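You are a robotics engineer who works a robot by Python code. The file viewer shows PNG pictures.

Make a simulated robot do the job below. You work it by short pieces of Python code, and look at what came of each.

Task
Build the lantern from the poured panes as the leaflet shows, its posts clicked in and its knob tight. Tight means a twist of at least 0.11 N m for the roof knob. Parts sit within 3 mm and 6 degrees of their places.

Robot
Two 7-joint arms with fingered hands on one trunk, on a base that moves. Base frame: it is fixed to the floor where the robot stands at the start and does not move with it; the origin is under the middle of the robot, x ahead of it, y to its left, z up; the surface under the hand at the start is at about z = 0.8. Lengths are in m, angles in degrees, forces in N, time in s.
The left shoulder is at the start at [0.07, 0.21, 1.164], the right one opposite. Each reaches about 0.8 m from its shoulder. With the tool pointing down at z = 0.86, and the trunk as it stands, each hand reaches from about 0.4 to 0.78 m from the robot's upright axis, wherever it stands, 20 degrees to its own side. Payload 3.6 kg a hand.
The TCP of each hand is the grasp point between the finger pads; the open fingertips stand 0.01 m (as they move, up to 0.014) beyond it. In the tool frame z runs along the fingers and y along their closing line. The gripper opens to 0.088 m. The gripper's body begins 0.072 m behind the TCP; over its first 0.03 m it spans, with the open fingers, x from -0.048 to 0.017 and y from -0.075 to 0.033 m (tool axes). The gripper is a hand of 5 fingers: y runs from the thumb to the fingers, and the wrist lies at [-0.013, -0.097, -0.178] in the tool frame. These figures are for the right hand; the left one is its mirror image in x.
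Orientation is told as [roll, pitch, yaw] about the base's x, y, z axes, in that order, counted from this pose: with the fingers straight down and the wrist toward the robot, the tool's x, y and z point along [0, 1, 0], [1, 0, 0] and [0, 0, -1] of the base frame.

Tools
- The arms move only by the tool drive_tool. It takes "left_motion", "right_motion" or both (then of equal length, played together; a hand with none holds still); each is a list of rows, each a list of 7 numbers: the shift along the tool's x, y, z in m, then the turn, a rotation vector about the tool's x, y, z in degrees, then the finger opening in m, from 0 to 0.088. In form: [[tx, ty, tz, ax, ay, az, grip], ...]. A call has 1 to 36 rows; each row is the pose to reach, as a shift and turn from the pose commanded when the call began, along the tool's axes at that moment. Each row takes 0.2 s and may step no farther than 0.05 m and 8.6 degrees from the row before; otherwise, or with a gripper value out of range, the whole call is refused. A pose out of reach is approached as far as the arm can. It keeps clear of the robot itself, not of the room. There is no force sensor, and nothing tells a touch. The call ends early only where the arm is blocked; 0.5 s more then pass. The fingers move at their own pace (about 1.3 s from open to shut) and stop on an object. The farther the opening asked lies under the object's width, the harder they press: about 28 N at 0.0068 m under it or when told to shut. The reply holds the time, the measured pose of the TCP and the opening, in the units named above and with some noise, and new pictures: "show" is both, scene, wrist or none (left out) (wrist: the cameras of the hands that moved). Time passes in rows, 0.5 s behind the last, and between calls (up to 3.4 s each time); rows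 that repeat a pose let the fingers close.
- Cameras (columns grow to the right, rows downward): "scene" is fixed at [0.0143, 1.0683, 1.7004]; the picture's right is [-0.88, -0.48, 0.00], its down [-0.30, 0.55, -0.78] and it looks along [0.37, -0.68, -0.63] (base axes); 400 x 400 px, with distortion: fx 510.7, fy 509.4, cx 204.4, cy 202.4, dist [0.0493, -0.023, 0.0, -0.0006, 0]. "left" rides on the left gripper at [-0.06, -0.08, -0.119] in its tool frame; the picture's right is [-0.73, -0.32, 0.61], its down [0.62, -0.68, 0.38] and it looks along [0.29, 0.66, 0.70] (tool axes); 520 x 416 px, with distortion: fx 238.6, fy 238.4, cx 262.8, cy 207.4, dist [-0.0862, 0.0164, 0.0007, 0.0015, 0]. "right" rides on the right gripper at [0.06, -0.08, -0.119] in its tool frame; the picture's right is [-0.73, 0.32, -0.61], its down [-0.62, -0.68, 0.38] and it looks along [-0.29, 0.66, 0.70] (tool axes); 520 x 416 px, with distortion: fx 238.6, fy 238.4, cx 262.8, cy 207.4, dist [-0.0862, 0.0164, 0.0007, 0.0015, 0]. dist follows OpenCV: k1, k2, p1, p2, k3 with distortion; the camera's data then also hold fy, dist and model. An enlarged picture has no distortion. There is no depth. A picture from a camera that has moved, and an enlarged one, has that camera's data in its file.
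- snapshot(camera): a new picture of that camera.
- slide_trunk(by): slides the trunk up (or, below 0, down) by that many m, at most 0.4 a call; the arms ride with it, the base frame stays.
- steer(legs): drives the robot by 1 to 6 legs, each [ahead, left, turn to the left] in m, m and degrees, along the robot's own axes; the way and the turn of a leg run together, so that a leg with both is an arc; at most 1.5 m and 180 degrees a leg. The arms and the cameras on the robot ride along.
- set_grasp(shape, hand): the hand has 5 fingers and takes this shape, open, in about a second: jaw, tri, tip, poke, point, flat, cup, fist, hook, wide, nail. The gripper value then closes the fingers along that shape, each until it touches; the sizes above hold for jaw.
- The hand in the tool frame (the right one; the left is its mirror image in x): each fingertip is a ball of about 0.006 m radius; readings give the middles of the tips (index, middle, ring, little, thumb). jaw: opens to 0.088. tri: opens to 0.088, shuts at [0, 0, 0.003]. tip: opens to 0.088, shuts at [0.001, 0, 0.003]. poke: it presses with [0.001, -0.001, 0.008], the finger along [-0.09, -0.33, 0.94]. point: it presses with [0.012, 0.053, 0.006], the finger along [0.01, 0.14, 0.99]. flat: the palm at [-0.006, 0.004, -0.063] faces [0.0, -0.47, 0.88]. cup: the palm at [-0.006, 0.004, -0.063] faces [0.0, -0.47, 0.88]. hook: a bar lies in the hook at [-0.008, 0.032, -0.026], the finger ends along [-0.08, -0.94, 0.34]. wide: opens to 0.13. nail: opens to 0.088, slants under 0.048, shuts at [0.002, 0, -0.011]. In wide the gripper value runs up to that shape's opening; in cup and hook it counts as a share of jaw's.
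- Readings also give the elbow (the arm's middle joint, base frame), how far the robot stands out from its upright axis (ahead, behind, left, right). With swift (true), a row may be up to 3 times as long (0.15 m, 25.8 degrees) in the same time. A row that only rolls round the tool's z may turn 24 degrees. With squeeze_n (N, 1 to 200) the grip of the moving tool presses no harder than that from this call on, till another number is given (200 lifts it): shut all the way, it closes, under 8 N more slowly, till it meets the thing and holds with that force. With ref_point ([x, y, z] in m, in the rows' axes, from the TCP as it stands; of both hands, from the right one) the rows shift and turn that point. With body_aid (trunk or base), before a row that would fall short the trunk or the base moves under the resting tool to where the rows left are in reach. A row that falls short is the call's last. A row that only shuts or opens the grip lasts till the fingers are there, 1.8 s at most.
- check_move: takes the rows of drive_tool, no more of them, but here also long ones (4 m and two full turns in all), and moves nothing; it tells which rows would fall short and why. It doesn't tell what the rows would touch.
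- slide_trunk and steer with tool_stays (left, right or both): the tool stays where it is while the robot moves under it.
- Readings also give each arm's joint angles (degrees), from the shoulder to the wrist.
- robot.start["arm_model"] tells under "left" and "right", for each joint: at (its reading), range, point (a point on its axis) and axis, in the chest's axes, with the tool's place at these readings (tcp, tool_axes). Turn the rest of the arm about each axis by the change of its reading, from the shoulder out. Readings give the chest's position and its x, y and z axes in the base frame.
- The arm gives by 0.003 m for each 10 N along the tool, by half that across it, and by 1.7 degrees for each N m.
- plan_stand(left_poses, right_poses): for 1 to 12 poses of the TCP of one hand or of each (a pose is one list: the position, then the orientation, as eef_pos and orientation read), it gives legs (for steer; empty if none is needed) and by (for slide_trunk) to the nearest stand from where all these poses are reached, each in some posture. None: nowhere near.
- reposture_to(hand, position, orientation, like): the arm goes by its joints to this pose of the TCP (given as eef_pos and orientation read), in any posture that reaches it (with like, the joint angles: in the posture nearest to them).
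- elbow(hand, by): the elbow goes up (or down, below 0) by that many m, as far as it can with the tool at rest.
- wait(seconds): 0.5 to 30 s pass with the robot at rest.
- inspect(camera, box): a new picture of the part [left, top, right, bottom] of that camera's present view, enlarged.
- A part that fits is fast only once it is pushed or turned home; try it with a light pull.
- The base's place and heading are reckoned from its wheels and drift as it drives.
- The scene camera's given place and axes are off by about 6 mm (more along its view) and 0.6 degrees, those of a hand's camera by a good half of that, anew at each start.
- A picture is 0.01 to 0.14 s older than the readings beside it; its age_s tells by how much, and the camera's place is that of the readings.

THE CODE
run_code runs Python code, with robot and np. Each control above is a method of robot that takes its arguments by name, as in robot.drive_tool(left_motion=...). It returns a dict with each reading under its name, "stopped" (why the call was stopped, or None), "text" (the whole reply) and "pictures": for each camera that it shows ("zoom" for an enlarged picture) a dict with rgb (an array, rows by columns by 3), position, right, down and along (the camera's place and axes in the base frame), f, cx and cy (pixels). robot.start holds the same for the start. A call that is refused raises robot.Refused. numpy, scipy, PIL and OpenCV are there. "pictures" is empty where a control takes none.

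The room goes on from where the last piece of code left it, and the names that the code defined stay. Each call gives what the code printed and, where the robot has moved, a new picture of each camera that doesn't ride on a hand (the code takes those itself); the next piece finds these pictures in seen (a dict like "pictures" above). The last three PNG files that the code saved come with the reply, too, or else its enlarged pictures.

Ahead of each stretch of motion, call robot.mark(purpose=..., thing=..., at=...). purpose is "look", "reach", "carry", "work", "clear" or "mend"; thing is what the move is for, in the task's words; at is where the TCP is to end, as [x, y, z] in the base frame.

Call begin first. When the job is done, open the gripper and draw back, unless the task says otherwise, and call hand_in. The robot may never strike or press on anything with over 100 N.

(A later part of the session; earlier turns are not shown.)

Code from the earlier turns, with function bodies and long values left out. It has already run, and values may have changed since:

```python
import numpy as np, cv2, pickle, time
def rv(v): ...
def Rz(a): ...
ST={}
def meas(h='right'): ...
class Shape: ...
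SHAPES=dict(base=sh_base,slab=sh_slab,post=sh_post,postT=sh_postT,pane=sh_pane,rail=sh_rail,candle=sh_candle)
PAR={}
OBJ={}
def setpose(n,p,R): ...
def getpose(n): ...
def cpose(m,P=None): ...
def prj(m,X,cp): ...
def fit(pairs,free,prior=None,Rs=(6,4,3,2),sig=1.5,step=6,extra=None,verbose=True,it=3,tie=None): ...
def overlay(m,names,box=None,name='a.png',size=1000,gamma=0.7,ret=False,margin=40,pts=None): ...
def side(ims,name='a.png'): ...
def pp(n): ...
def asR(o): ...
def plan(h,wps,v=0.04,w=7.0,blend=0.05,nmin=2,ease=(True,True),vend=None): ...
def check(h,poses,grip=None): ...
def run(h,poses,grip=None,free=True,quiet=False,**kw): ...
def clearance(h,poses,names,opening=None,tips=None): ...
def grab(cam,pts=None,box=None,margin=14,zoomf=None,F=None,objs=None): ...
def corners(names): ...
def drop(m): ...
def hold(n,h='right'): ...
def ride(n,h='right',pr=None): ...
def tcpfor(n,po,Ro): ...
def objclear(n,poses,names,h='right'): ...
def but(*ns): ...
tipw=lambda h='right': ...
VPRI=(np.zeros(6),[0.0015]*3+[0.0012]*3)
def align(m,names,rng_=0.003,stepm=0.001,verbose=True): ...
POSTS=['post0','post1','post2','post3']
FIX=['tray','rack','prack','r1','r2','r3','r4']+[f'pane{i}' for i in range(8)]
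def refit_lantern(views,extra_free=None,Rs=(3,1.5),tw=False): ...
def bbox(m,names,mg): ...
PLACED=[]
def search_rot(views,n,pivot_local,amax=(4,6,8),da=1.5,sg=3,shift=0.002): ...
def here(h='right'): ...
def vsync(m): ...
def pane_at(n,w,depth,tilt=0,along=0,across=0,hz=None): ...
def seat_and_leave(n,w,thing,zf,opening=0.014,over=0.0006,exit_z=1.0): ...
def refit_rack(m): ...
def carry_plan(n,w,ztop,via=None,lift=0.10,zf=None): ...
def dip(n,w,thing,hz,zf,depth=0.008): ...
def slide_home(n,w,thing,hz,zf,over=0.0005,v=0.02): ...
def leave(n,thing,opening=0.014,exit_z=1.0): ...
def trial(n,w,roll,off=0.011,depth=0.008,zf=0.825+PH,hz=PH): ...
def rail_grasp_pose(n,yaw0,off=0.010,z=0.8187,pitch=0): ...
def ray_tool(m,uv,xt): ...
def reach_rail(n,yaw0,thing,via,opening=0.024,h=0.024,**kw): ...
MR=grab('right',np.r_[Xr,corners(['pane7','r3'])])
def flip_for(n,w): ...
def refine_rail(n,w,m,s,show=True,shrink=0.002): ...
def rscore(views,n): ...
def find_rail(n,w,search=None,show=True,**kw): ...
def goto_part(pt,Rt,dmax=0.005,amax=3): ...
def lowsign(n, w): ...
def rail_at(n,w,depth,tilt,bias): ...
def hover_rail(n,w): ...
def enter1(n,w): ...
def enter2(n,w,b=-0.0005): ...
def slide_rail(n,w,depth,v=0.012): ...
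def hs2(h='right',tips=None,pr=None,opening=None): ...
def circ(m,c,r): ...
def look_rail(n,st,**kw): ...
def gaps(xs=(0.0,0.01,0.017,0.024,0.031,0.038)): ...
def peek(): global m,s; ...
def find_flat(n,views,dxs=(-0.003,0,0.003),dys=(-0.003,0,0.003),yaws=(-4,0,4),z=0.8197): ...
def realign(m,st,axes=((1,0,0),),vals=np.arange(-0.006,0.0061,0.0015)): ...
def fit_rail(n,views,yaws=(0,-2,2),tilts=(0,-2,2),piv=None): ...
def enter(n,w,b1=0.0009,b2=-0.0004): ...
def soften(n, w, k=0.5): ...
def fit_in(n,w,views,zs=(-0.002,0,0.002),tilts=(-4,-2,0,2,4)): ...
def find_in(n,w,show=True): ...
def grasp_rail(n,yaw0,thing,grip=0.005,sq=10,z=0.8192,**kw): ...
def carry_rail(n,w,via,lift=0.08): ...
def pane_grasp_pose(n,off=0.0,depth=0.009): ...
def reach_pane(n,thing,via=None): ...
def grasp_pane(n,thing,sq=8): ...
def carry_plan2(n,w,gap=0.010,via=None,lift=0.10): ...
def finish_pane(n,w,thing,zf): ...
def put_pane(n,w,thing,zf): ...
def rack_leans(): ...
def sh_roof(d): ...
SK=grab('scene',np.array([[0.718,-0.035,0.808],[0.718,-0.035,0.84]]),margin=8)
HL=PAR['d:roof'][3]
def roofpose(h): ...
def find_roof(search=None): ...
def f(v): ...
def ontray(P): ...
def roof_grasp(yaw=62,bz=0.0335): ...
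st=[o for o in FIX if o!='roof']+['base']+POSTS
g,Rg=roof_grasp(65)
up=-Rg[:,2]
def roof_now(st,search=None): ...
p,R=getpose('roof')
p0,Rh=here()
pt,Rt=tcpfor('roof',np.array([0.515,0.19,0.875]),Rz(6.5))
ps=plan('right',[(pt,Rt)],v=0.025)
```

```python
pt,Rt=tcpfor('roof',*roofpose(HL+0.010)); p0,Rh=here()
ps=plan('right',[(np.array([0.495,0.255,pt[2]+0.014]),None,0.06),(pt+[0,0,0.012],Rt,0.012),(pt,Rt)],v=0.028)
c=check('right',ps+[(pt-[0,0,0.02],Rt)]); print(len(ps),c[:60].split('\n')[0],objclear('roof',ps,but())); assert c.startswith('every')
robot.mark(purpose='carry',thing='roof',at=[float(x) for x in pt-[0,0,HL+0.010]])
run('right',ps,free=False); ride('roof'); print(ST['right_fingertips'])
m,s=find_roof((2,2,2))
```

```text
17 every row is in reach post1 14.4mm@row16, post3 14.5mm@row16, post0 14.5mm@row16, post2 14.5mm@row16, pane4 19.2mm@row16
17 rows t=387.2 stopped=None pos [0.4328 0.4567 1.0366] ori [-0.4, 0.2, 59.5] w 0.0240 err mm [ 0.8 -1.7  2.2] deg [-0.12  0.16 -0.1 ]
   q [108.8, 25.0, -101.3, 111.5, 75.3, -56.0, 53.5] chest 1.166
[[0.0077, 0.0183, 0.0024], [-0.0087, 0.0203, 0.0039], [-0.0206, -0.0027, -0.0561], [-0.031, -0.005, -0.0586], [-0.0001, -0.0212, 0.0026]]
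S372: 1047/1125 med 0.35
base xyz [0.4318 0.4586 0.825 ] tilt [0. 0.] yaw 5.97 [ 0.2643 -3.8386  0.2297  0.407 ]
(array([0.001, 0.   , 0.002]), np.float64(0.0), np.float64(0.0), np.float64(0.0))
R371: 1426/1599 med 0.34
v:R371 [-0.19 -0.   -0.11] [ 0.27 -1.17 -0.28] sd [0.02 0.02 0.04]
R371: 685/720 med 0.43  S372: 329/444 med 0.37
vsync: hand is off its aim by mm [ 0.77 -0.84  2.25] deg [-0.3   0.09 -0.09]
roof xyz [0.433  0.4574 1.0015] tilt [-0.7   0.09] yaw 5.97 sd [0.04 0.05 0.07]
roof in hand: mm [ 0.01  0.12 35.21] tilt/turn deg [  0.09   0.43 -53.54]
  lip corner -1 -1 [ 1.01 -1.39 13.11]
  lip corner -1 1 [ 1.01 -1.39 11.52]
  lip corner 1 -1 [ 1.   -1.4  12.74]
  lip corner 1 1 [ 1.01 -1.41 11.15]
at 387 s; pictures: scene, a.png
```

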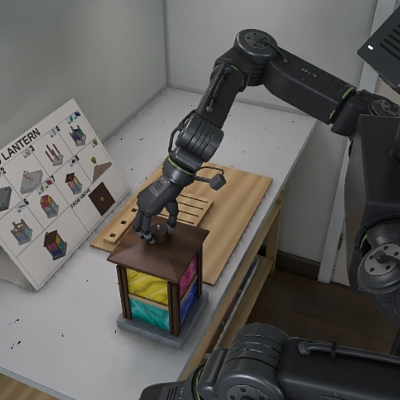

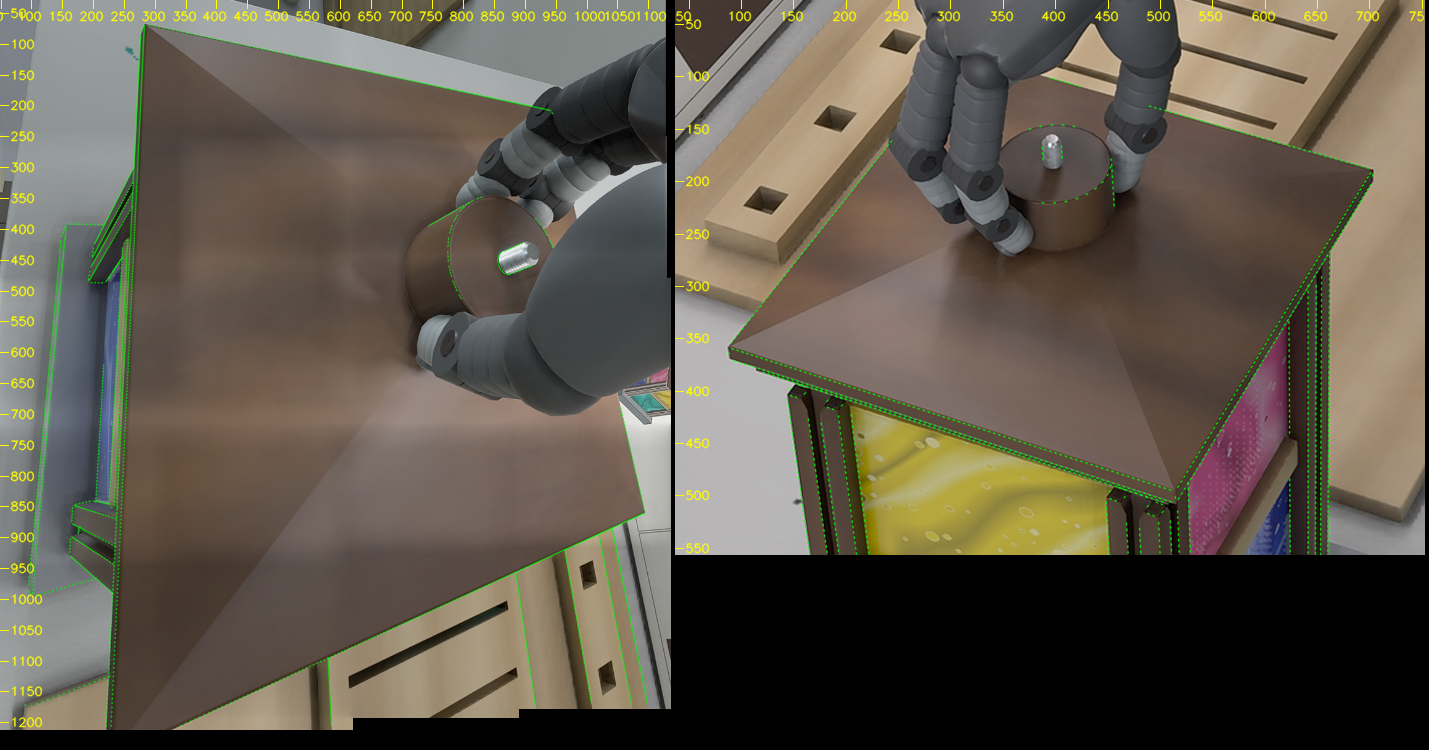

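```python
ps=goto_part(*tcpfor('roof',*roofpose(HL+0.0022)),dmax=0.004); run('right',ps,free=False); ride('roof'); m,s=find_roof()
```

```text
3 rows t=388.4 stopped=None pos [0.4288 0.4587 1.0281] ori [-0.1, -0.4, 59.5] w 0.0239 err mm [-2.8  0.3  1.3] deg [ 0.14  0.11 -0.01]
   q [108.7, 24.7, -102.8, 112.4, 73.2, -54.5, 55.6] chest 1.164
S374: 999/1087 med 0.33
base xyz [0.4319 0.4585 0.825 ] tilt [0. 0.] yaw 5.97 [ 0.2643 -3.8386  0.2297  0.407 ]
R373: 927/1550 med 0.91
v:R373 [ 0.2  -0.04  0.08] [ 2.17 -2.57 -2.13] sd [0.02 0.03 0.07]
R373: 648/707 med 0.44  S374: 426/436 med 0.27
vsync: hand is off its aim by mm [-0.14 -1.16 -1.81] deg [ 0.3  -0.25  0.13]
roof xyz [0.4318 0.4575 0.9897] tilt [ 0.39 -0.21] yaw 6.14 sd [0.05 0.06 0.08]
roof in hand: mm [-0.    0.06 35.26] tilt/turn deg [  0.19   0.42 -53.5 ]
  lip corner -1 -1 [ 0.11 -1.13 -0.36]
  lip corner -1 1 [-0.29 -1.13  0.47]
  lip corner 1 -1 [ 0.11 -0.73  0.2 ]
  lip corner 1 1 [-0.3  -0.74  1.03]
at 388 s; pictures: scene, a.png
```

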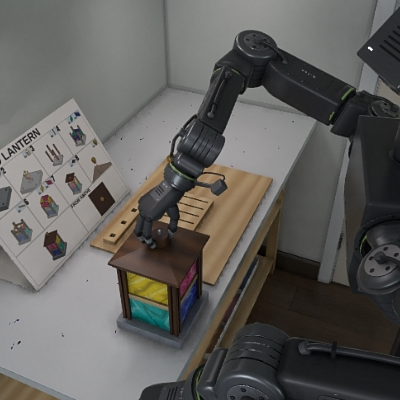

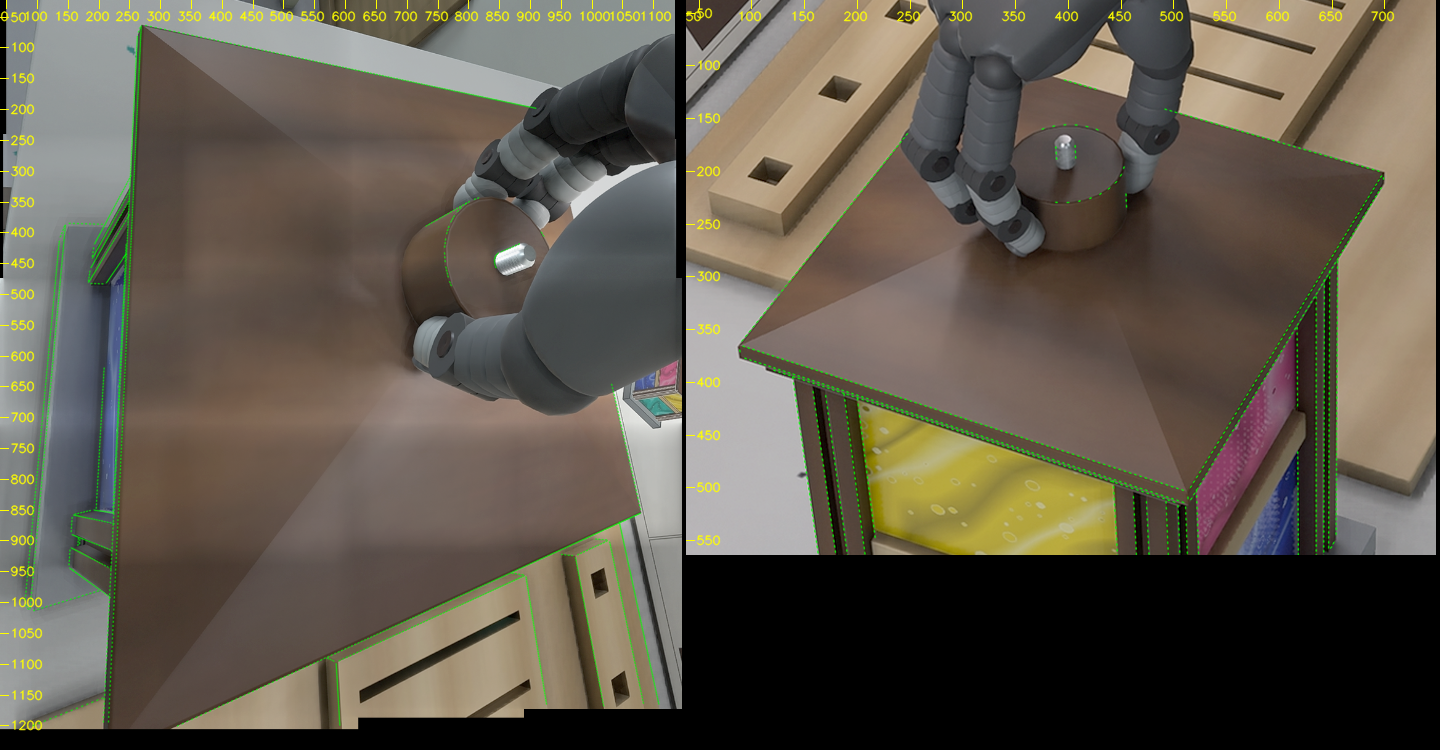

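```python
def roof_refit(m,s,show=True):
    n='roof'; st=['base']+POSTS+PLACED+FIX; k='v:'+m['id']
    PAR[k]=np.zeros(6); align(m,st,0.004,verbose=False); realign(m,st,axes=((0,1,0),(0,0,1)),vals=(-0.002,0,0.002)); vsync(m); ride(n)
    sd=fit([(m,n),(s,n)]+[(m,o) for o in st],{'o:'+n:range(6),k:range(6)},{k:VPRI},Rs=(5,3,1.5),step=6,it=2,verbose=False)
    fit([(m,n),(s,n)],{'o:'+n:range(6)},Rs=(1.5,),it=1); vsync(m); print(pp(n)); hold(n)
    c,Rw=roofpose(0); p,R=getpose(n); b=0.066
    for sx,sy in((-1,-1),(-1,1),(1,-1),(1,1)): print('  lip corner',sx,sy,np.round(((p+R@[sx*b,sy*b,-HL]-c)@Rw-[sx*b,sy*b,0])*1000,2))
    if show: side([overlay(m,[n]+st,size=750,ret=True),overlay(s,[n]+POSTS,size=750,ret=True,box=bbox(s,[n],50))])
    drop(m); drop(s)
roof_refit(m,s)
```

```text
[(1004, [0.7, -1.1, -1.6]), (971, [1.0, -1.2, -1.0]), (951, [1.3, -1.3, -0.4]), (951, [1.3, -1.3, -0.4]), (944, [1.2, -1.2, -0.6])]
vsync: hand is off its aim by mm [-1.41  1.48  0.77] deg [-0.3   0.01 -0.05]
R373: 670/707 med 0.45  S374: 340/439 med 0.37
vsync: hand is off its aim by mm [0.47 0.16 0.57] deg [-0.03  0.14 -0.01]
roof xyz [0.4308 0.4589 0.991 ] tilt [ 0.14 -0.13] yaw 6.08
roof in hand: mm [-0.04  0.05 35.3 ] tilt/turn deg [  0.22   0.31 -53.5 ]
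  lip corner -1 -1 [-0.84  0.41  1.33]
  lip corner -1 1 [-1.1   0.41  1.62]
  lip corner 1 -1 [-0.84  0.67  1.65]
  lip corner 1 1 [-1.1   0.67  1.94]
at 388 s; pictures: a.png
```

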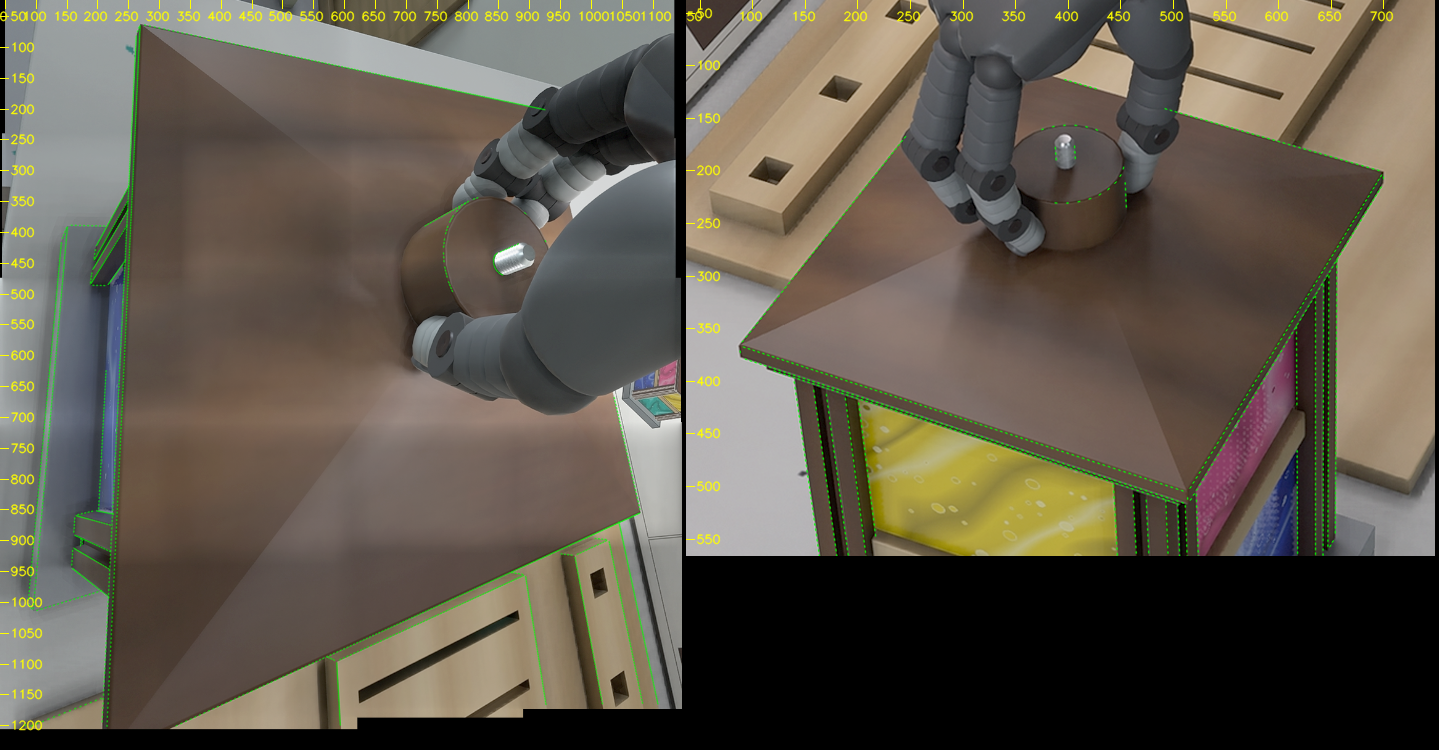

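```python
pt,Rt=tcpfor('roof',*roofpose(0.0)); p0,Rh=here(); xy=p0[:2]+0.85*(pt-p0)[:2]
ps=[(np.r_[xy,z],Rt) for z in (p0[2]-0.0005,p0[2]-0.003,pt[2]+0.0035,pt[2]+0.001,pt[2])]
run('right',ps,free=False); ride('roof')
m=grab('right',corners(['roof','base'])); s=grab('scene',corners(['roof','base'])); refit_lantern([s]); roof_refit(m,s)
```

```text
5 rows t=389.9 stopped=None pos [0.4299 0.4585 1.0182] ori [-0.3, -0.4, 59.0] w 0.0242 err mm [-1.5 -0.1  1.8] deg [ 0.21 -0.1  -0.47]
   q [107.6, 24.6, -103.4, 112.4, 71.4, -54.3, 56.8] chest 1.164
S376: 956/1033 med 0.36
base xyz [0.4319 0.4585 0.825 ] tilt [0. 0.] yaw 5.94 [ 0.2643 -3.8386  0.2297  0.407 ]
[(974, [-0.1, -1.0, -0.6]), (974, [-0.1, -1.0, -0.6]), (974, [-0.1, -1.0, -0.6]), (974, [-0.1, -1.0, -0.6]), (925, [0.0, -0.8, -0.3])]
vsync: hand is off its aim by mm [ 0.09 -0.37 -0.2 ] deg [ 0.1  -0.11 -0.37]
R375: 596/705 med 0.48  S376: 374/436 med 0.90
vsync: hand is off its aim by mm [0.16 0.03 0.28] deg [-0.01  0.06 -0.01]
roof xyz [0.432  0.4583 0.9811] tilt [0.08 0.18] yaw 5.89
roof in hand: mm [-0.07  0.03 35.4 ] tilt/turn deg [  0.34   0.51 -53.2 ]
  lip corner -1 -1 [ 0.02 -0.21 -8.22]
  lip corner -1 1 [ 0.12 -0.21 -7.98]
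  lip corner 1 -1 [ 0.02 -0.31 -8.6 ]
  lip corner 1 1 [ 0.12 -0.31 -8.37]
at 390 s; pictures: scene, a.png
```

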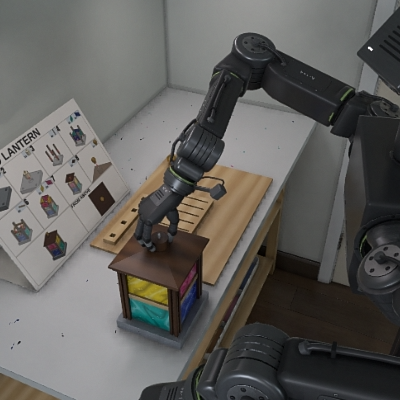

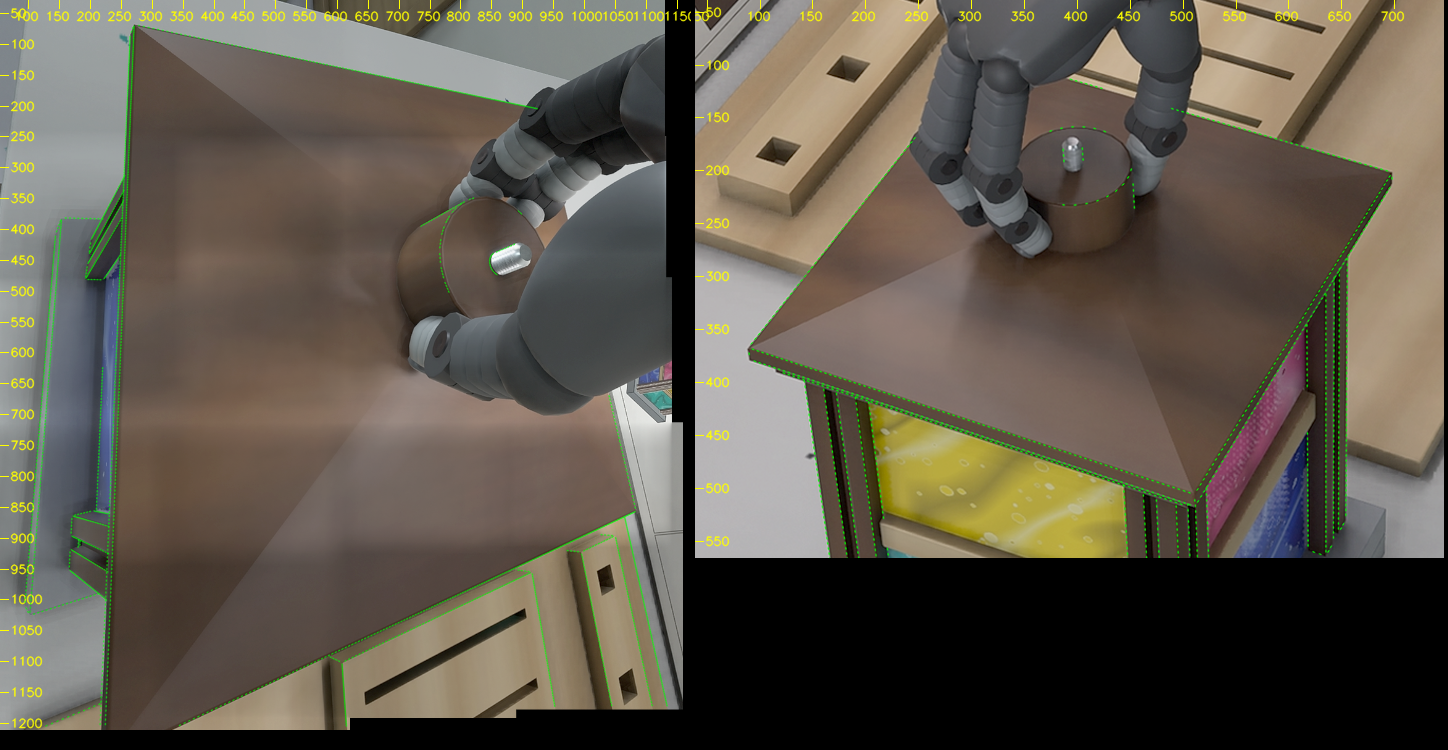

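```python
def sh_knob(d):
    rn,zn,rh,zh,rt,zt=d; s=Shape(); s.cyl(rn,0,zn,top=False); s.cyl(rh,zn,zh); return s.done()
SHAPES['knob']=sh_knob; OBJ['knob']=('knob','d:knob')
def tri2(obs):
    A=np.zeros((3,3)); B=np.zeros(3)
    for vw,u in obs:
        P_,R=cpose(vw); d=R@np.array([(u[0]-vw['cx'])/vw['f'],(u[1]-vw['cy'])/vw['f'],1]); d/=np.linalg.norm(d); M=np.eye(3)-np.outer(d,d); A+=M; B+=M@P_
    return np.linalg.solve(A,B)
print('top',tri2([(MR,(1046,300)),(SK,(56,53))]),'head rim centre',tri2([(MR,(1039,310)),(SK,(56,61))]),'bottom',tri2([(MR,(997,374)),(SK,(57,98))]))
c=tri2([(MR,(1039,310)),(SK,(56,61))])
PAR['d:knob']=np.array([0.009,0.014,0.014,c[2]-0.8078,0.009,0.03]); PAR['o:knob']=np.array([c[0],c[1],0.8078,0,0,0])
MR['objs']=['tray','knob']; SK['objs']=['tray','knob']
fit([(MR,'knob'),(SK,'knob')],{'o:knob':[0,1],'d:knob':[0,1,2,3]},Rs=(7,5,3,2),step=4); print(pp('knob'),np.round(PAR['d:knob']*1000,2))
side([overlay(MR,['knob'],size=600,ret=True,box=(950,260,1090,400)),overlay(SK,['knob'],size=600,ret=True,box=(10,25,105,120))])
```

```text
top [ 0.718  -0.0362  0.837 ] head rim centre [ 0.718  -0.0361  0.8329] bottom [ 0.7196 -0.0381  0.8084]
R193: 58/69 med 0.26  S357: 18/22 med 0.42
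knob xyz [ 0.7187 -0.0367  0.8078] tilt [0. 0.] yaw 0.00 [ 8.88 14.45 13.56 25.08  9.   30.  ]
at 390 s; pictures: a.png
```

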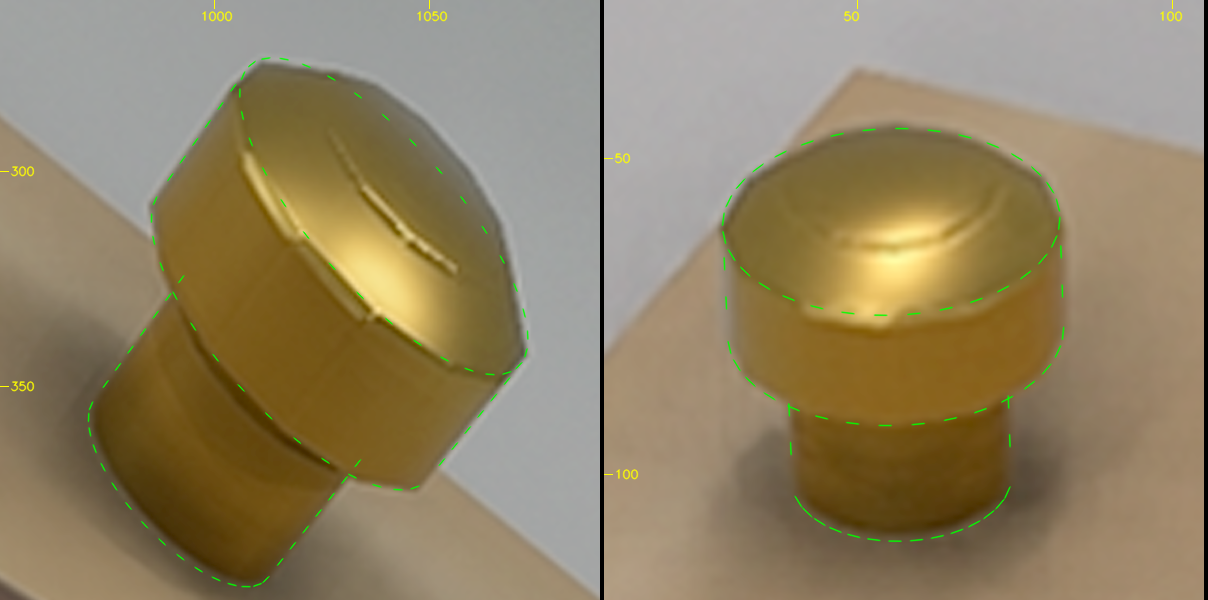

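```python
p0,Rh=here(); robot.mark(purpose='work',thing='roof',at=[float(x) for x in p0])
run('right',[(p0-[0,0,0.0015],Rh)],free=False); ph,_=meas('right')
robot.mark(purpose='clear',thing='roof',at=[float(p0[0]),float(p0[1]),1.065])
run('right',[(p0-[0,0,0.0005],Rh)]+plan('right',[(np.r_[p0[:2],1.062],Rh)],v=0.02),0.046,free=False,squeeze_n=20); PLACED.append('roof'); FIX.append('knob')
m=grab('right',corners(['roof','base'])); s=grab('scene',corners(['roof','base'])); refit_lantern([s])
st=['base']+POSTS+[o for o in PLACED if o!='roof']+FIX; align(m,st,0.003); realign(m,st,axes=((0,1,0),(0,0,1)),vals=(-0.002,0,0.002)); k='v:'+m['id']
fit([(m,'roof'),(s,'roof')]+[(m,o) for o in st],{'o:roof':range(6),k:range(6)},{k:VPRI},Rs=(5,3,1.5),step=6,it=2,verbose=False); vsync(m); print(pp('roof'),roofpose(0)[0])
side([overlay(m,['roof']+st,size=700,ret=True),overlay(s,[],size=700,ret=True)]); drop(m); drop(s)
pr,Rr=getpose('roof'); c0=pr+[0,0,0.07]
for y1 in (-60,-45,-30,-15,120,135,150,165,180,195):
    ps=[(c0,asR(y)) for y in np.linspace(60,y1,14)]; c=check('right',ps); print(y1,c[:21] if c.startswith('every') else c[c.find('('):c.find('(')+60])
```

```text
1 rows t=390.4 stopped=None pos [0.4299 0.4585 1.0177] ori [-0.2, -0.3, 59.2] w 0.0242 err mm [-1.8  0.3  2.7] deg [0.08 0.09 0.11]
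   q [107.5, 24.6, -103.5, 112.4, 71.3, -54.2, 56.8] chest 1.164
8 rows t=392.3 stopped=None pos [0.4321 0.4574 1.0635] ori [-0.2, -0.4, 59.0] w 0.0464 err mm [ 0.4 -0.8  1.5] deg [ 0.16  0.04 -0.09]
   q [111.9, 25.2, -100.2, 111.0, 79.1, -56.8, 52.5] chest 1.167
S378: 955/1038 med 0.37
base xyz [0.4319 0.4585 0.825 ] tilt [0. 0.] yaw 5.94 [ 0.2643 -3.8386  0.2297  0.407 ]
R377: 566/592 med 0.32
v:R377 [ 0.06 -0.09  0.12] [ 0.24 -0.7  -0.37] sd [0.17 0.25 0.26]
[(708, [0.2, -0.7, -0.4]), (708, [0.2, -0.7, -0.4]), (708, [0.2, -0.7, -0.4]), (708, [0.2, -0.7, -0.4]), (689, [0.4, -0.2, -0.3])]
vsync: hand is off its aim by mm [ 0.79 -0.91  0.25] deg [ 0.08 -0.06 -0.06]
roof xyz [0.432  0.4582 0.981 ] tilt [0.23 0.03] yaw 5.99 [0.4319 0.4585 0.9811]
-60 (row 13: the arm would meet the robot's body; short by 0.0 m
-45 (row 14: the arm would meet the robot's body; short by 0.0 m
-30 every row is in reach
-15 every row is in reach
120 every row is in reach
135 every row is in reach
150 every row is in reach
165 (row 14: joint 5, 6 at its end (1 is at the shoulder); short
180 (row 13: joint 5, 6 at its end (1 is at the shoulder); short
195 (row 12: joint 5, 6 at its end (1 is at the shoulder); short
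at 392 s; pictures: scene, a.png
```

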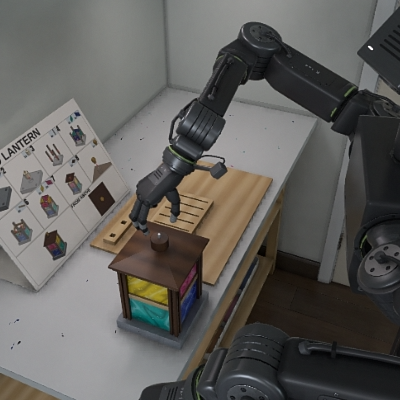

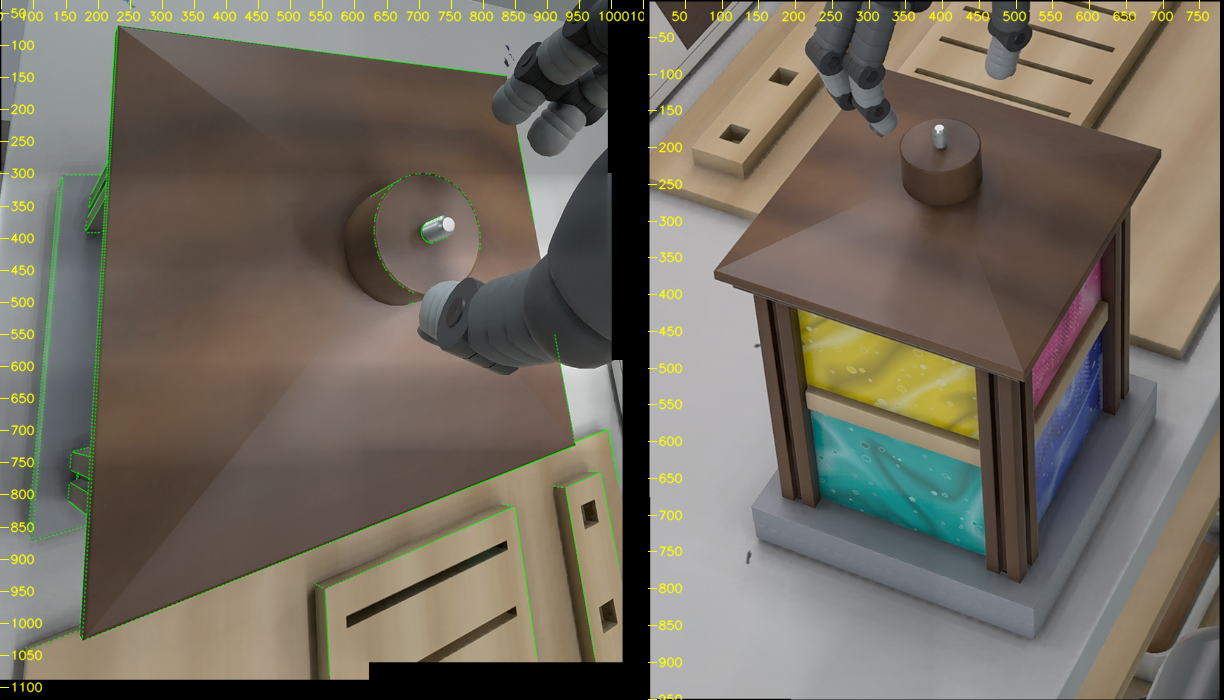

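```python
KZ=0.0225   # TCP over the knob's foot
def knob_grasp(yaw):
    Rg=asR(yaw); return getpose('knob')[0]+[0,0,KZ]-Rg@np.array([0.0005,0.0004,0]),Rg
g,Rg=knob_grasp(70)
ps=plan('right',[(np.array([0.51,0.32,1.065]),None,0.08),(g+[0,0,0.085],Rg,0.04),(g+[0,0,0.03],Rg)],v=0.045)
c=check('right',ps+[(g,Rg)]); print(len(ps),c[:25],clearance('right',ps,but(),0.046)); assert c.startswith('every')
robot.mark(purpose='reach',thing='roof knob',at=[float(x) for x in g])
run('right',ps,0.046,free=False); print(ST['right_fingertips'])
m=grab('right',np.r_[corners(['knob','rack','prack']),[[0.56,-0.12,0.808],[0.76,-0.09,0.808]]]); align(m,FIX,0.003); vsync(m); s=grab('scene',corners(['knob']))
fit([(m,'knob'),(s,'knob'),(MR,'knob'),(SK,'knob')],{'o:knob':[0,1],'d:knob':[0,1,2,3]},Rs=(5,3,2),step=4); print(pp('knob'),np.round(PAR['d:knob']*1000,2))
side([overlay(m,FIX,size=750,ret=True),overlay(m,['knob'],size=600,ret=True,box=bbox(m,['knob'],120),pts=prj(m,tipw(),cpose(m)))]); drop(m); drop(s)
```

```text
19 right hand would fall sho knob 21.5mm@row18/s16, roof 25.8mm@row1/s29, tray 41.7mm@row18/s16, post2 73.0mm@row3/s29, pane7 75.3mm@row1/s16
Traceback (most recent call last):
  File "code227", line 6, in <module>
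    c=check('right',ps+[(g,Rg)]); print(len(ps),c[:25],clearance('right',ps,but(),0.046)); assert c.startswith('every')
                                                                                                  ~~~~~~~~~~~~^^^^^^^^^
AssertionError
at 392 s; pictures: scene
```

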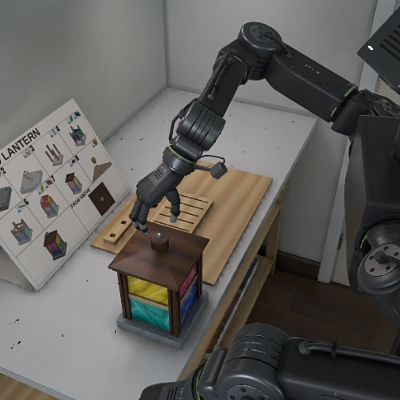

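```python
print(c[:300])
for yaw in (55,45,30,15,0):
    g,Rg=knob_grasp(yaw)
    ps=plan('right',[(np.array([0.51,0.32,1.065]),None,0.08),(g+[0,0,0.085],Rg,0.04),(g+[0,0,0.03],Rg)],v=0.045)
    c=check('right',ps+[(g,Rg)]); print(yaw,len(ps),c[:21] if c.startswith('every') else c[c.find('('):c.find('(')+90])
```

```text
right hand would fall short: row 16, 17, 18, 19, 20 (row 16: joint 6 at its end (1 is at the shoulder); short by 0.019 m and 0.0 degrees; no clear posture reaches the last pose from here; it does with the base 0.071 m ahead and -0.071 to the left; it does with the tool turned by [-10.0, -28.0, 0.0] 
55 19 (row 20: the arm is stretched; short by 0.018 m and 0.0 degrees; the last pose is in reach
45 19 every row is in reach
30 19 every row is in reach
15 19 every row is in reach
0 19 every row is in reach
at 392 s; pictures: scene
```

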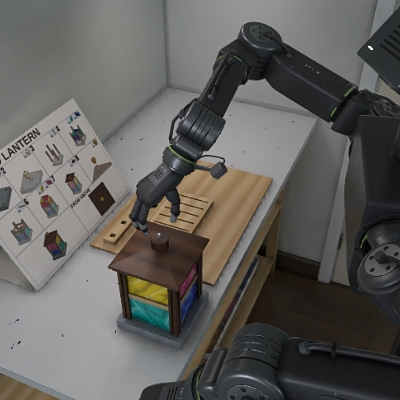

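```python
g,Rg=knob_grasp(30)
ps=plan('right',[(np.array([0.51,0.32,1.065]),None,0.08),(g+[0,0,0.085],Rg,0.04),(g+[0,0,0.03],Rg)],v=0.045)
c=check('right',ps+[(g,Rg)]); print(len(ps),c[:25],clearance('right',ps,but(),0.046)); assert c.startswith('every')
robot.mark(purpose='reach',thing='roof knob',at=[float(x) for x in g])
run('right',ps,0.046,free=False); print(ST['right_fingertips'])
m=grab('right',np.r_[corners(['knob','rack','prack']),[[0.56,-0.12,0.808],[0.76,-0.09,0.808]]]); align(m,FIX,0.003); vsync(m); s=grab('scene',corners(['knob']))
fit([(m,'knob'),(s,'knob'),(MR,'knob'),(SK,'knob')],{'o:knob':[0,1],'d:knob':[0,1,2,3]},Rs=(5,3,2),step=4); print(pp('knob'),np.round(PAR['d:knob']*1000,2))
side([overlay(m,FIX,size=750,ret=True),overlay(m,['knob'],size=600,ret=True,box=bbox(m,['knob'],120),pts=prj(m,tipw(),cpose(m)))]); drop(m); drop(s)
```

```text
19 every row is in reach
rig knob 21.6mm@row18/s16, roof 26.1mm@row1/s29, tray 41.7mm@row18/s16, post2 73.1mm@row3/s29, pane7 75.3mm@row1/s16
19 rows t=397.1 stopped=None pos [ 0.7177 -0.0344  0.8571] ori [0.2, 0.1, 30.2] w 0.0464 err mm [-0.9  2.9 -3.2] deg [0.12 0.19 0.2 ]
   q [78.5, 63.0, -99.9, 54.1, 119.5, -37.8, -35.0] chest 1.167
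[[0.0077, 0.0287, 0.0027], [-0.0075, 0.0292, 0.0034], [-0.0209, -0.0066, -0.047], [-0.0303, -0.007, -0.0523], [0.0006, -0.0304, 0.0038]]
R379: 556/595 med 0.15
v:R379 [ 0.02 -0.03  0.07] [-1.87 -0.57 -0.16] sd [0.08 0.07 0.1 ]
vsync: hand is off its aim by mm [-1.35  2.15 -2.99] deg [0.09 0.15 0.24]
R379: 71/90 med 0.62  S380: 17/22 med 0.53  R193: 62/68 med 0.36  S357: 19/22 med 0.60
knob xyz [ 0.7188 -0.0367  0.8078] tilt [0. 0.] yaw 0.00 [ 8.8  14.39 13.54 24.81  9.   30.  ]
at 397 s; pictures: scene, a.png
```

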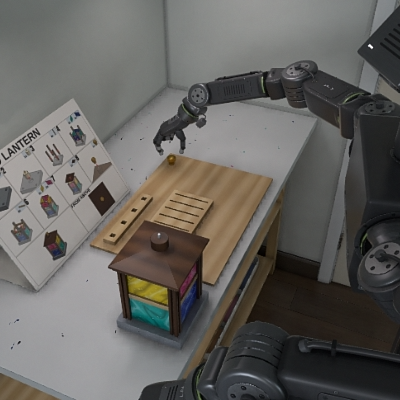

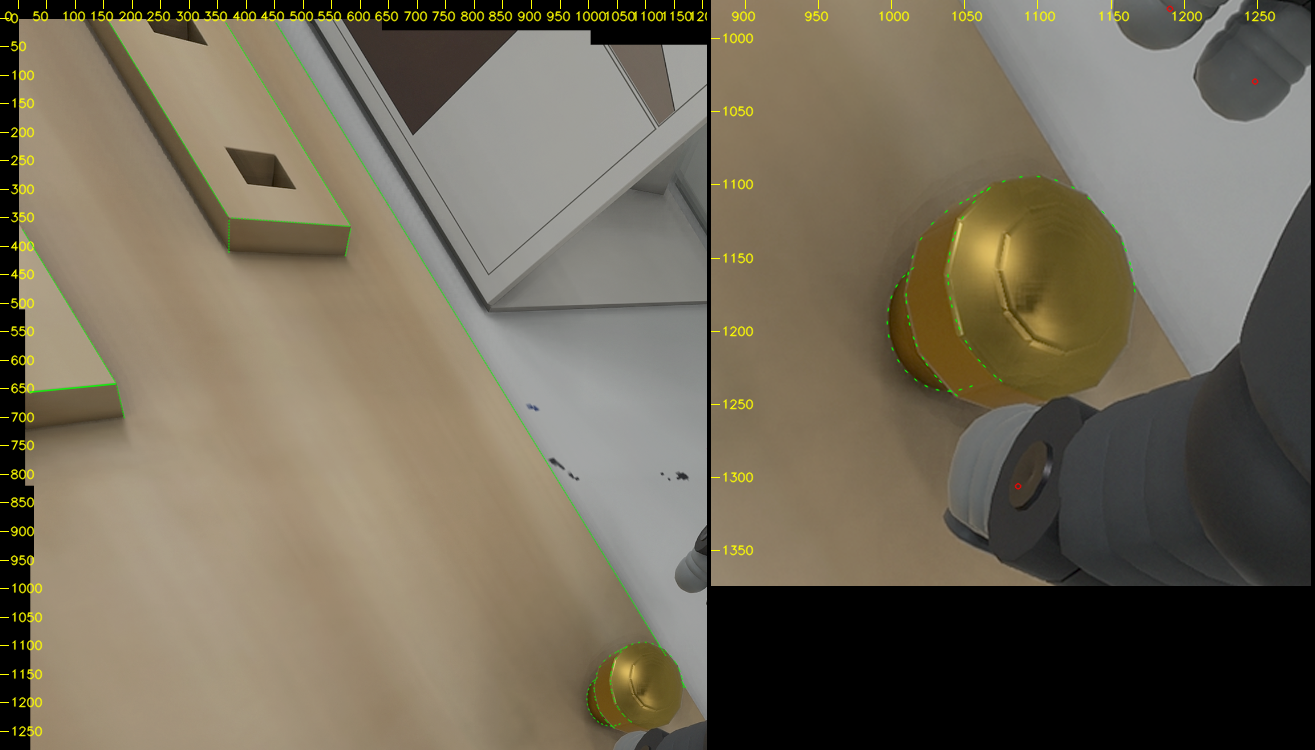

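```python
def sh_knob(d):
    rn,zn,rh,zh,rt,zt=d; s=Shape(); s.cyl(rn,0,zn,top=False); N=12
    A=2*np.pi*np.arange(N+1)/N; V=np.stack([np.cos(A),np.sin(A)],1); F=[(np.cos(a+np.pi/N),np.sin(a+np.pi/N),0) for a in A]
    for i in range(N):
        s.edge((*(rh*V[i]),zh),(*(rh*V[i+1]),zh),F[i],(0.55*F[i][0],0.55*F[i][1],0.83)); s.edge((*(rh*V[i]),zn),(*(rh*V[i+1]),zn),F[i],(0,0,-1))
    s.C.append((rh*0.99,zn,zh)); r=rh*0.96
    for a,b in((0.7,0.7),(0.92,0.38),(0.38,0.92)): s.B.append((np.array([-r*a,-r*b,zn]),np.array([r*a,r*b,zh])))
    s.B.append((np.array([-0.006,-0.006,zh]),np.array([0.006,0.006,zh+0.003])))
    return s.done()
SHAPES['knob']=sh_knob; PAR['d:knob']=np.array([0.0088,0.0144,0.0138,0.0248,0.009,0.0301])
res=[]; v0=PAR['o:knob'].copy(); d0=PAR['d:knob'].copy()
for y in range(0,30,5):
    PAR['o:knob']=v0.copy(); PAR['o:knob'][5]=np.radians(y); PAR['d:knob']=d0.copy()
    fit([(m,'knob'),(s,'knob'),(MR,'knob'),(SK,'knob')],{'o:knob':[0,1,5],'d:knob':[0,1,2,3]},Rs=(3,2),step=4,verbose=False); res.append((rscore([m,s,MR,SK],'knob'),PAR['o:knob'].copy(),PAR['d:knob'].copy()))
res.sort(key=lambda a:-a[0]); _,PAR['o:knob'],PAR['d:knob']=res[0]; print([(int(a[0]),round(np.degrees(a[1][5])%30,1)) for a in res],pp('knob'),np.round(PAR['d:knob']*1000,2)); drop(m); drop(s)
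KZ=0.0215; g,Rg=knob_grasp(30)
ps=plan('right',[(g+[0,0,0.018],Rg,0.004),(g,Rg)],v=0.012)
run('right',ps+[ps[-1]],[0.046]*len(ps)+[0.010],free=False,squeeze_n=20); print(ST['right_fingertips'])
FIX.remove('knob')
m=grab('right',np.r_[corners(['knob','rack','prack']),[[0.56,-0.12,0.808],[0.76,-0.09,0.808]]]); align(m,FIX,0.003); vsync(m); s=grab('scene',np.r_[corners(['knob']),tipw()])
def knob_view(m):
    m2=grab('right',corners(['knob']),zoomf=6,margin=16); PAR['v:'+m2['id']]=PAR['v:'+m['id']].copy(); m2['caps']=[(c,r-0.002) for c,r in m2['caps']]; return m2
m2=knob_view(m); s['caps']=[(c,r-0.002) for c,r in s['caps']]
fit([(m2,'knob'),(s,'knob')],{'o:knob':range(6)},{'o:knob':(PAR['o:knob'].copy(),[0.002,0.002,0.0005,0.03,0.03,0.1])},Rs=(9,6,4,2),step=4); print(pp('knob')); hold('knob')
side([overlay(m2,['knob'],size=650,ret=True,box=bbox(m2,['knob'],90)),overlay(s,['knob'],size=650,ret=True,box=bbox(s,['knob'],40))]); drop(m); drop(s); drop(m2)
```

```text
[(185, np.float64(29.8)), (185, np.float64(0.1)), (183, np.float64(0.3)), (180, np.float64(23.5)), (171, np.float64(13.4)), (167, np.float64(6.4))] knob xyz [ 0.7188 -0.0367  0.8078] tilt [0. 0.] yaw 29.84 [ 8.78 14.35 13.81 24.81  9.   30.1 ]
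8 rows t=400.4 stopped=None pos [ 0.7177 -0.0371  0.8302] ori [0.2, 0.1, 30.2] w 0.0192 err mm [-1.   0.3  0.9] deg [0.12 0.19 0.2 ]
   q [76.4, 60.4, -102.6, 49.5, 126.9, -35.6, -41.2] chest 1.164
[[0.0079, 0.0141, 0.003], [-0.0069, 0.0157, 0.0035], [-0.0216, -0.0063, -0.0512], [-0.0299, -0.0067, -0.0563], [0.0003, -0.0183, 0.0021]]
R381: 373/376 med 0.11
v:R381 [-0.09  0.01  0.06] [-1.09 -1.19  0.4 ] sd [0.11 0.15 0.13]
vsync: hand is off its aim by mm [-0.36 -0.33 -0.07] deg [0.11 0.15 0.2 ]
R383: 128/146 med 0.37  S382: 15/20 med 0.88
knob xyz [ 0.7187 -0.038   0.8075] tilt [-1.14  0.45] yaw 29.91
knob in hand: mm [-0.5   0.21 21.75] tilt/turn deg [-0.93  0.89 -0.29]
at 400 s; pictures: scene, a.png
```

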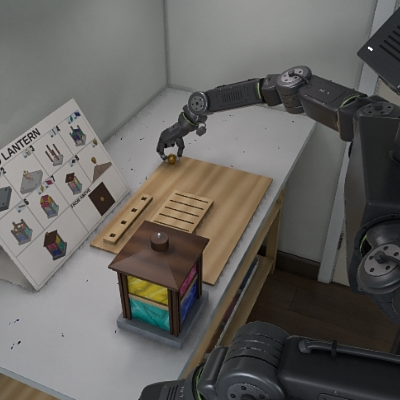

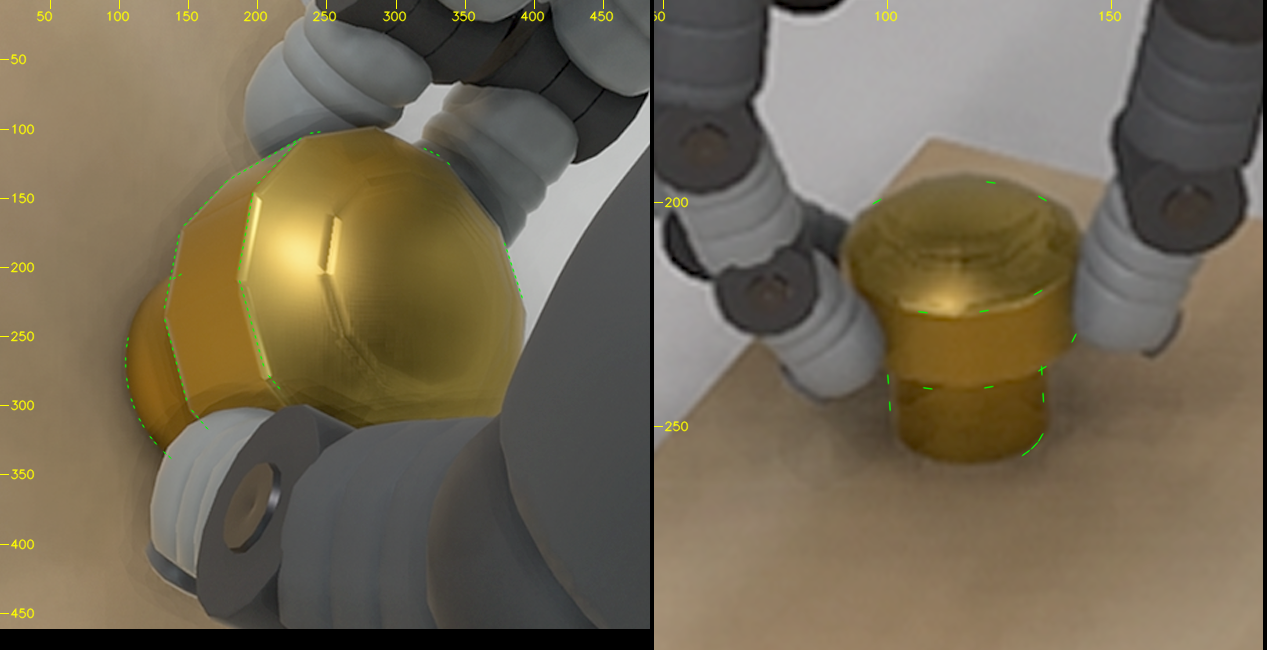

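```python
p0,Rh=here(); robot.mark(purpose='carry',thing='roof knob',at=[0.432,0.458,1.056])
ps=plan('right',[(p0+[-0.002,0.002,0.018],Rh,0.012),(np.array([0.645,0.05,0.868]),asR(45))],v=0.025)
print(len(ps),check('right',ps)[:21],objclear('knob',ps[2:],but()))
run('right',ps,free=False); ride('knob'); print(ST['right_fingertips'])
def fit_knob(views,yaws=(-10,0,10),tl=(0,3,-3),prior=None):
    p,R=getpose('knob'); pv=p+R@[0,0,0.019]; res=[]
    for az in yaws:
        for ax,ay in [(0,0)]+[(t,0) for t in tl[1:]]+[(0,t) for t in tl[1:]]:
            Q=rv(np.radians([ax,ay,0]))@rv(R[:,2]*np.radians(az)); setpose('knob',pv+Q@(p-pv),Q@R)
            try: fit([(v,'knob') for v in views],{'o:knob':range(6)},prior,Rs=(10,6,3,2),step=4,sig=1.0,it=2,verbose=False)
            except Exception: continue
            res.append((rscore(views,'knob'),PAR['o:knob'].copy()))
    res.sort(key=lambda a:-a[0]); PAR['o:knob']=res[0][1]; print('scores',[int(a[0]) for a in res[:5]])
    sd=fit([(v,'knob') for v in views],{'o:knob':range(6)},prior,Rs=(2,),step=4,sig=1.0,it=1); print(pp('knob'),'sd',np.round(np.array(sd['o:knob'][:3])*1000,2),np.round(np.degrees(sd['o:knob'][3:]),2))
m=grab('right',np.r_[corners(['knob','rack','prack'])]); align(m,FIX,0.003); vsync(m); ride('knob'); s=grab('scene',np.r_[corners(['knob']),tipw()])
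m2=knob_view(m); s['caps']=[(c,r-0.002) for c,r in s['caps']]; fit_knob([m2,s]); hold('knob')
side([overlay(m2,['knob'],size=650,ret=True,box=bbox(m2,['knob'],90)),overlay(s,['knob'],size=650,ret=True,box=bbox(s,['knob'],40))]); drop(m); drop(s); drop(m2)
```

```text
10 every row is in reach tray 20.0mm@row0, rack 38.6mm@row7, prack 89.2mm@row7, base 354.1mm@row7, post2 365.6mm@row7
10 rows t=402.8 stopped=None pos [0.6462 0.0499 0.8693] ori [0.1, 0.0, 44.7] w 0.0175 err mm [ 1.2 -0.1  1.3] deg [ 0.07  0.07 -0.3 ]
   q [88.4, 71.2, -109.6, 83.4, 108.0, -33.9, -25.2] chest 1.165
[[0.0069, 0.0134, 0.003], [-0.0089, 0.0169, 0.0033], [-0.0209, -0.0045, -0.0545], [-0.031, -0.0052, -0.0598], [-0.0003, -0.0169, 0.0027]]
R384: 884/889 med 0.11
v:R384 [-0.05  0.04  0.07] [ 0.41 -0.92  0.21] sd [0.1  0.06 0.18]
vsync: hand is off its aim by mm [ 0.42 -0.23  0.8 ] deg [-0.13 -0.03 -0.27]
scores [110, 110, 109, 107, 107]
R386: 119/162 med 0.50  S385: 17/21 med 0.91
knob xyz [0.6468 0.0493 0.8466] tilt [-0.32  0.37] yaw 42.79 sd [0.12 0.07 0.15] [0.17 0.09 0.48]
knob in hand: mm [-1.31  0.67 22.2 ] tilt/turn deg [ 0.14  0.42 -1.94]
at 403 s; pictures: scene, a.png
```

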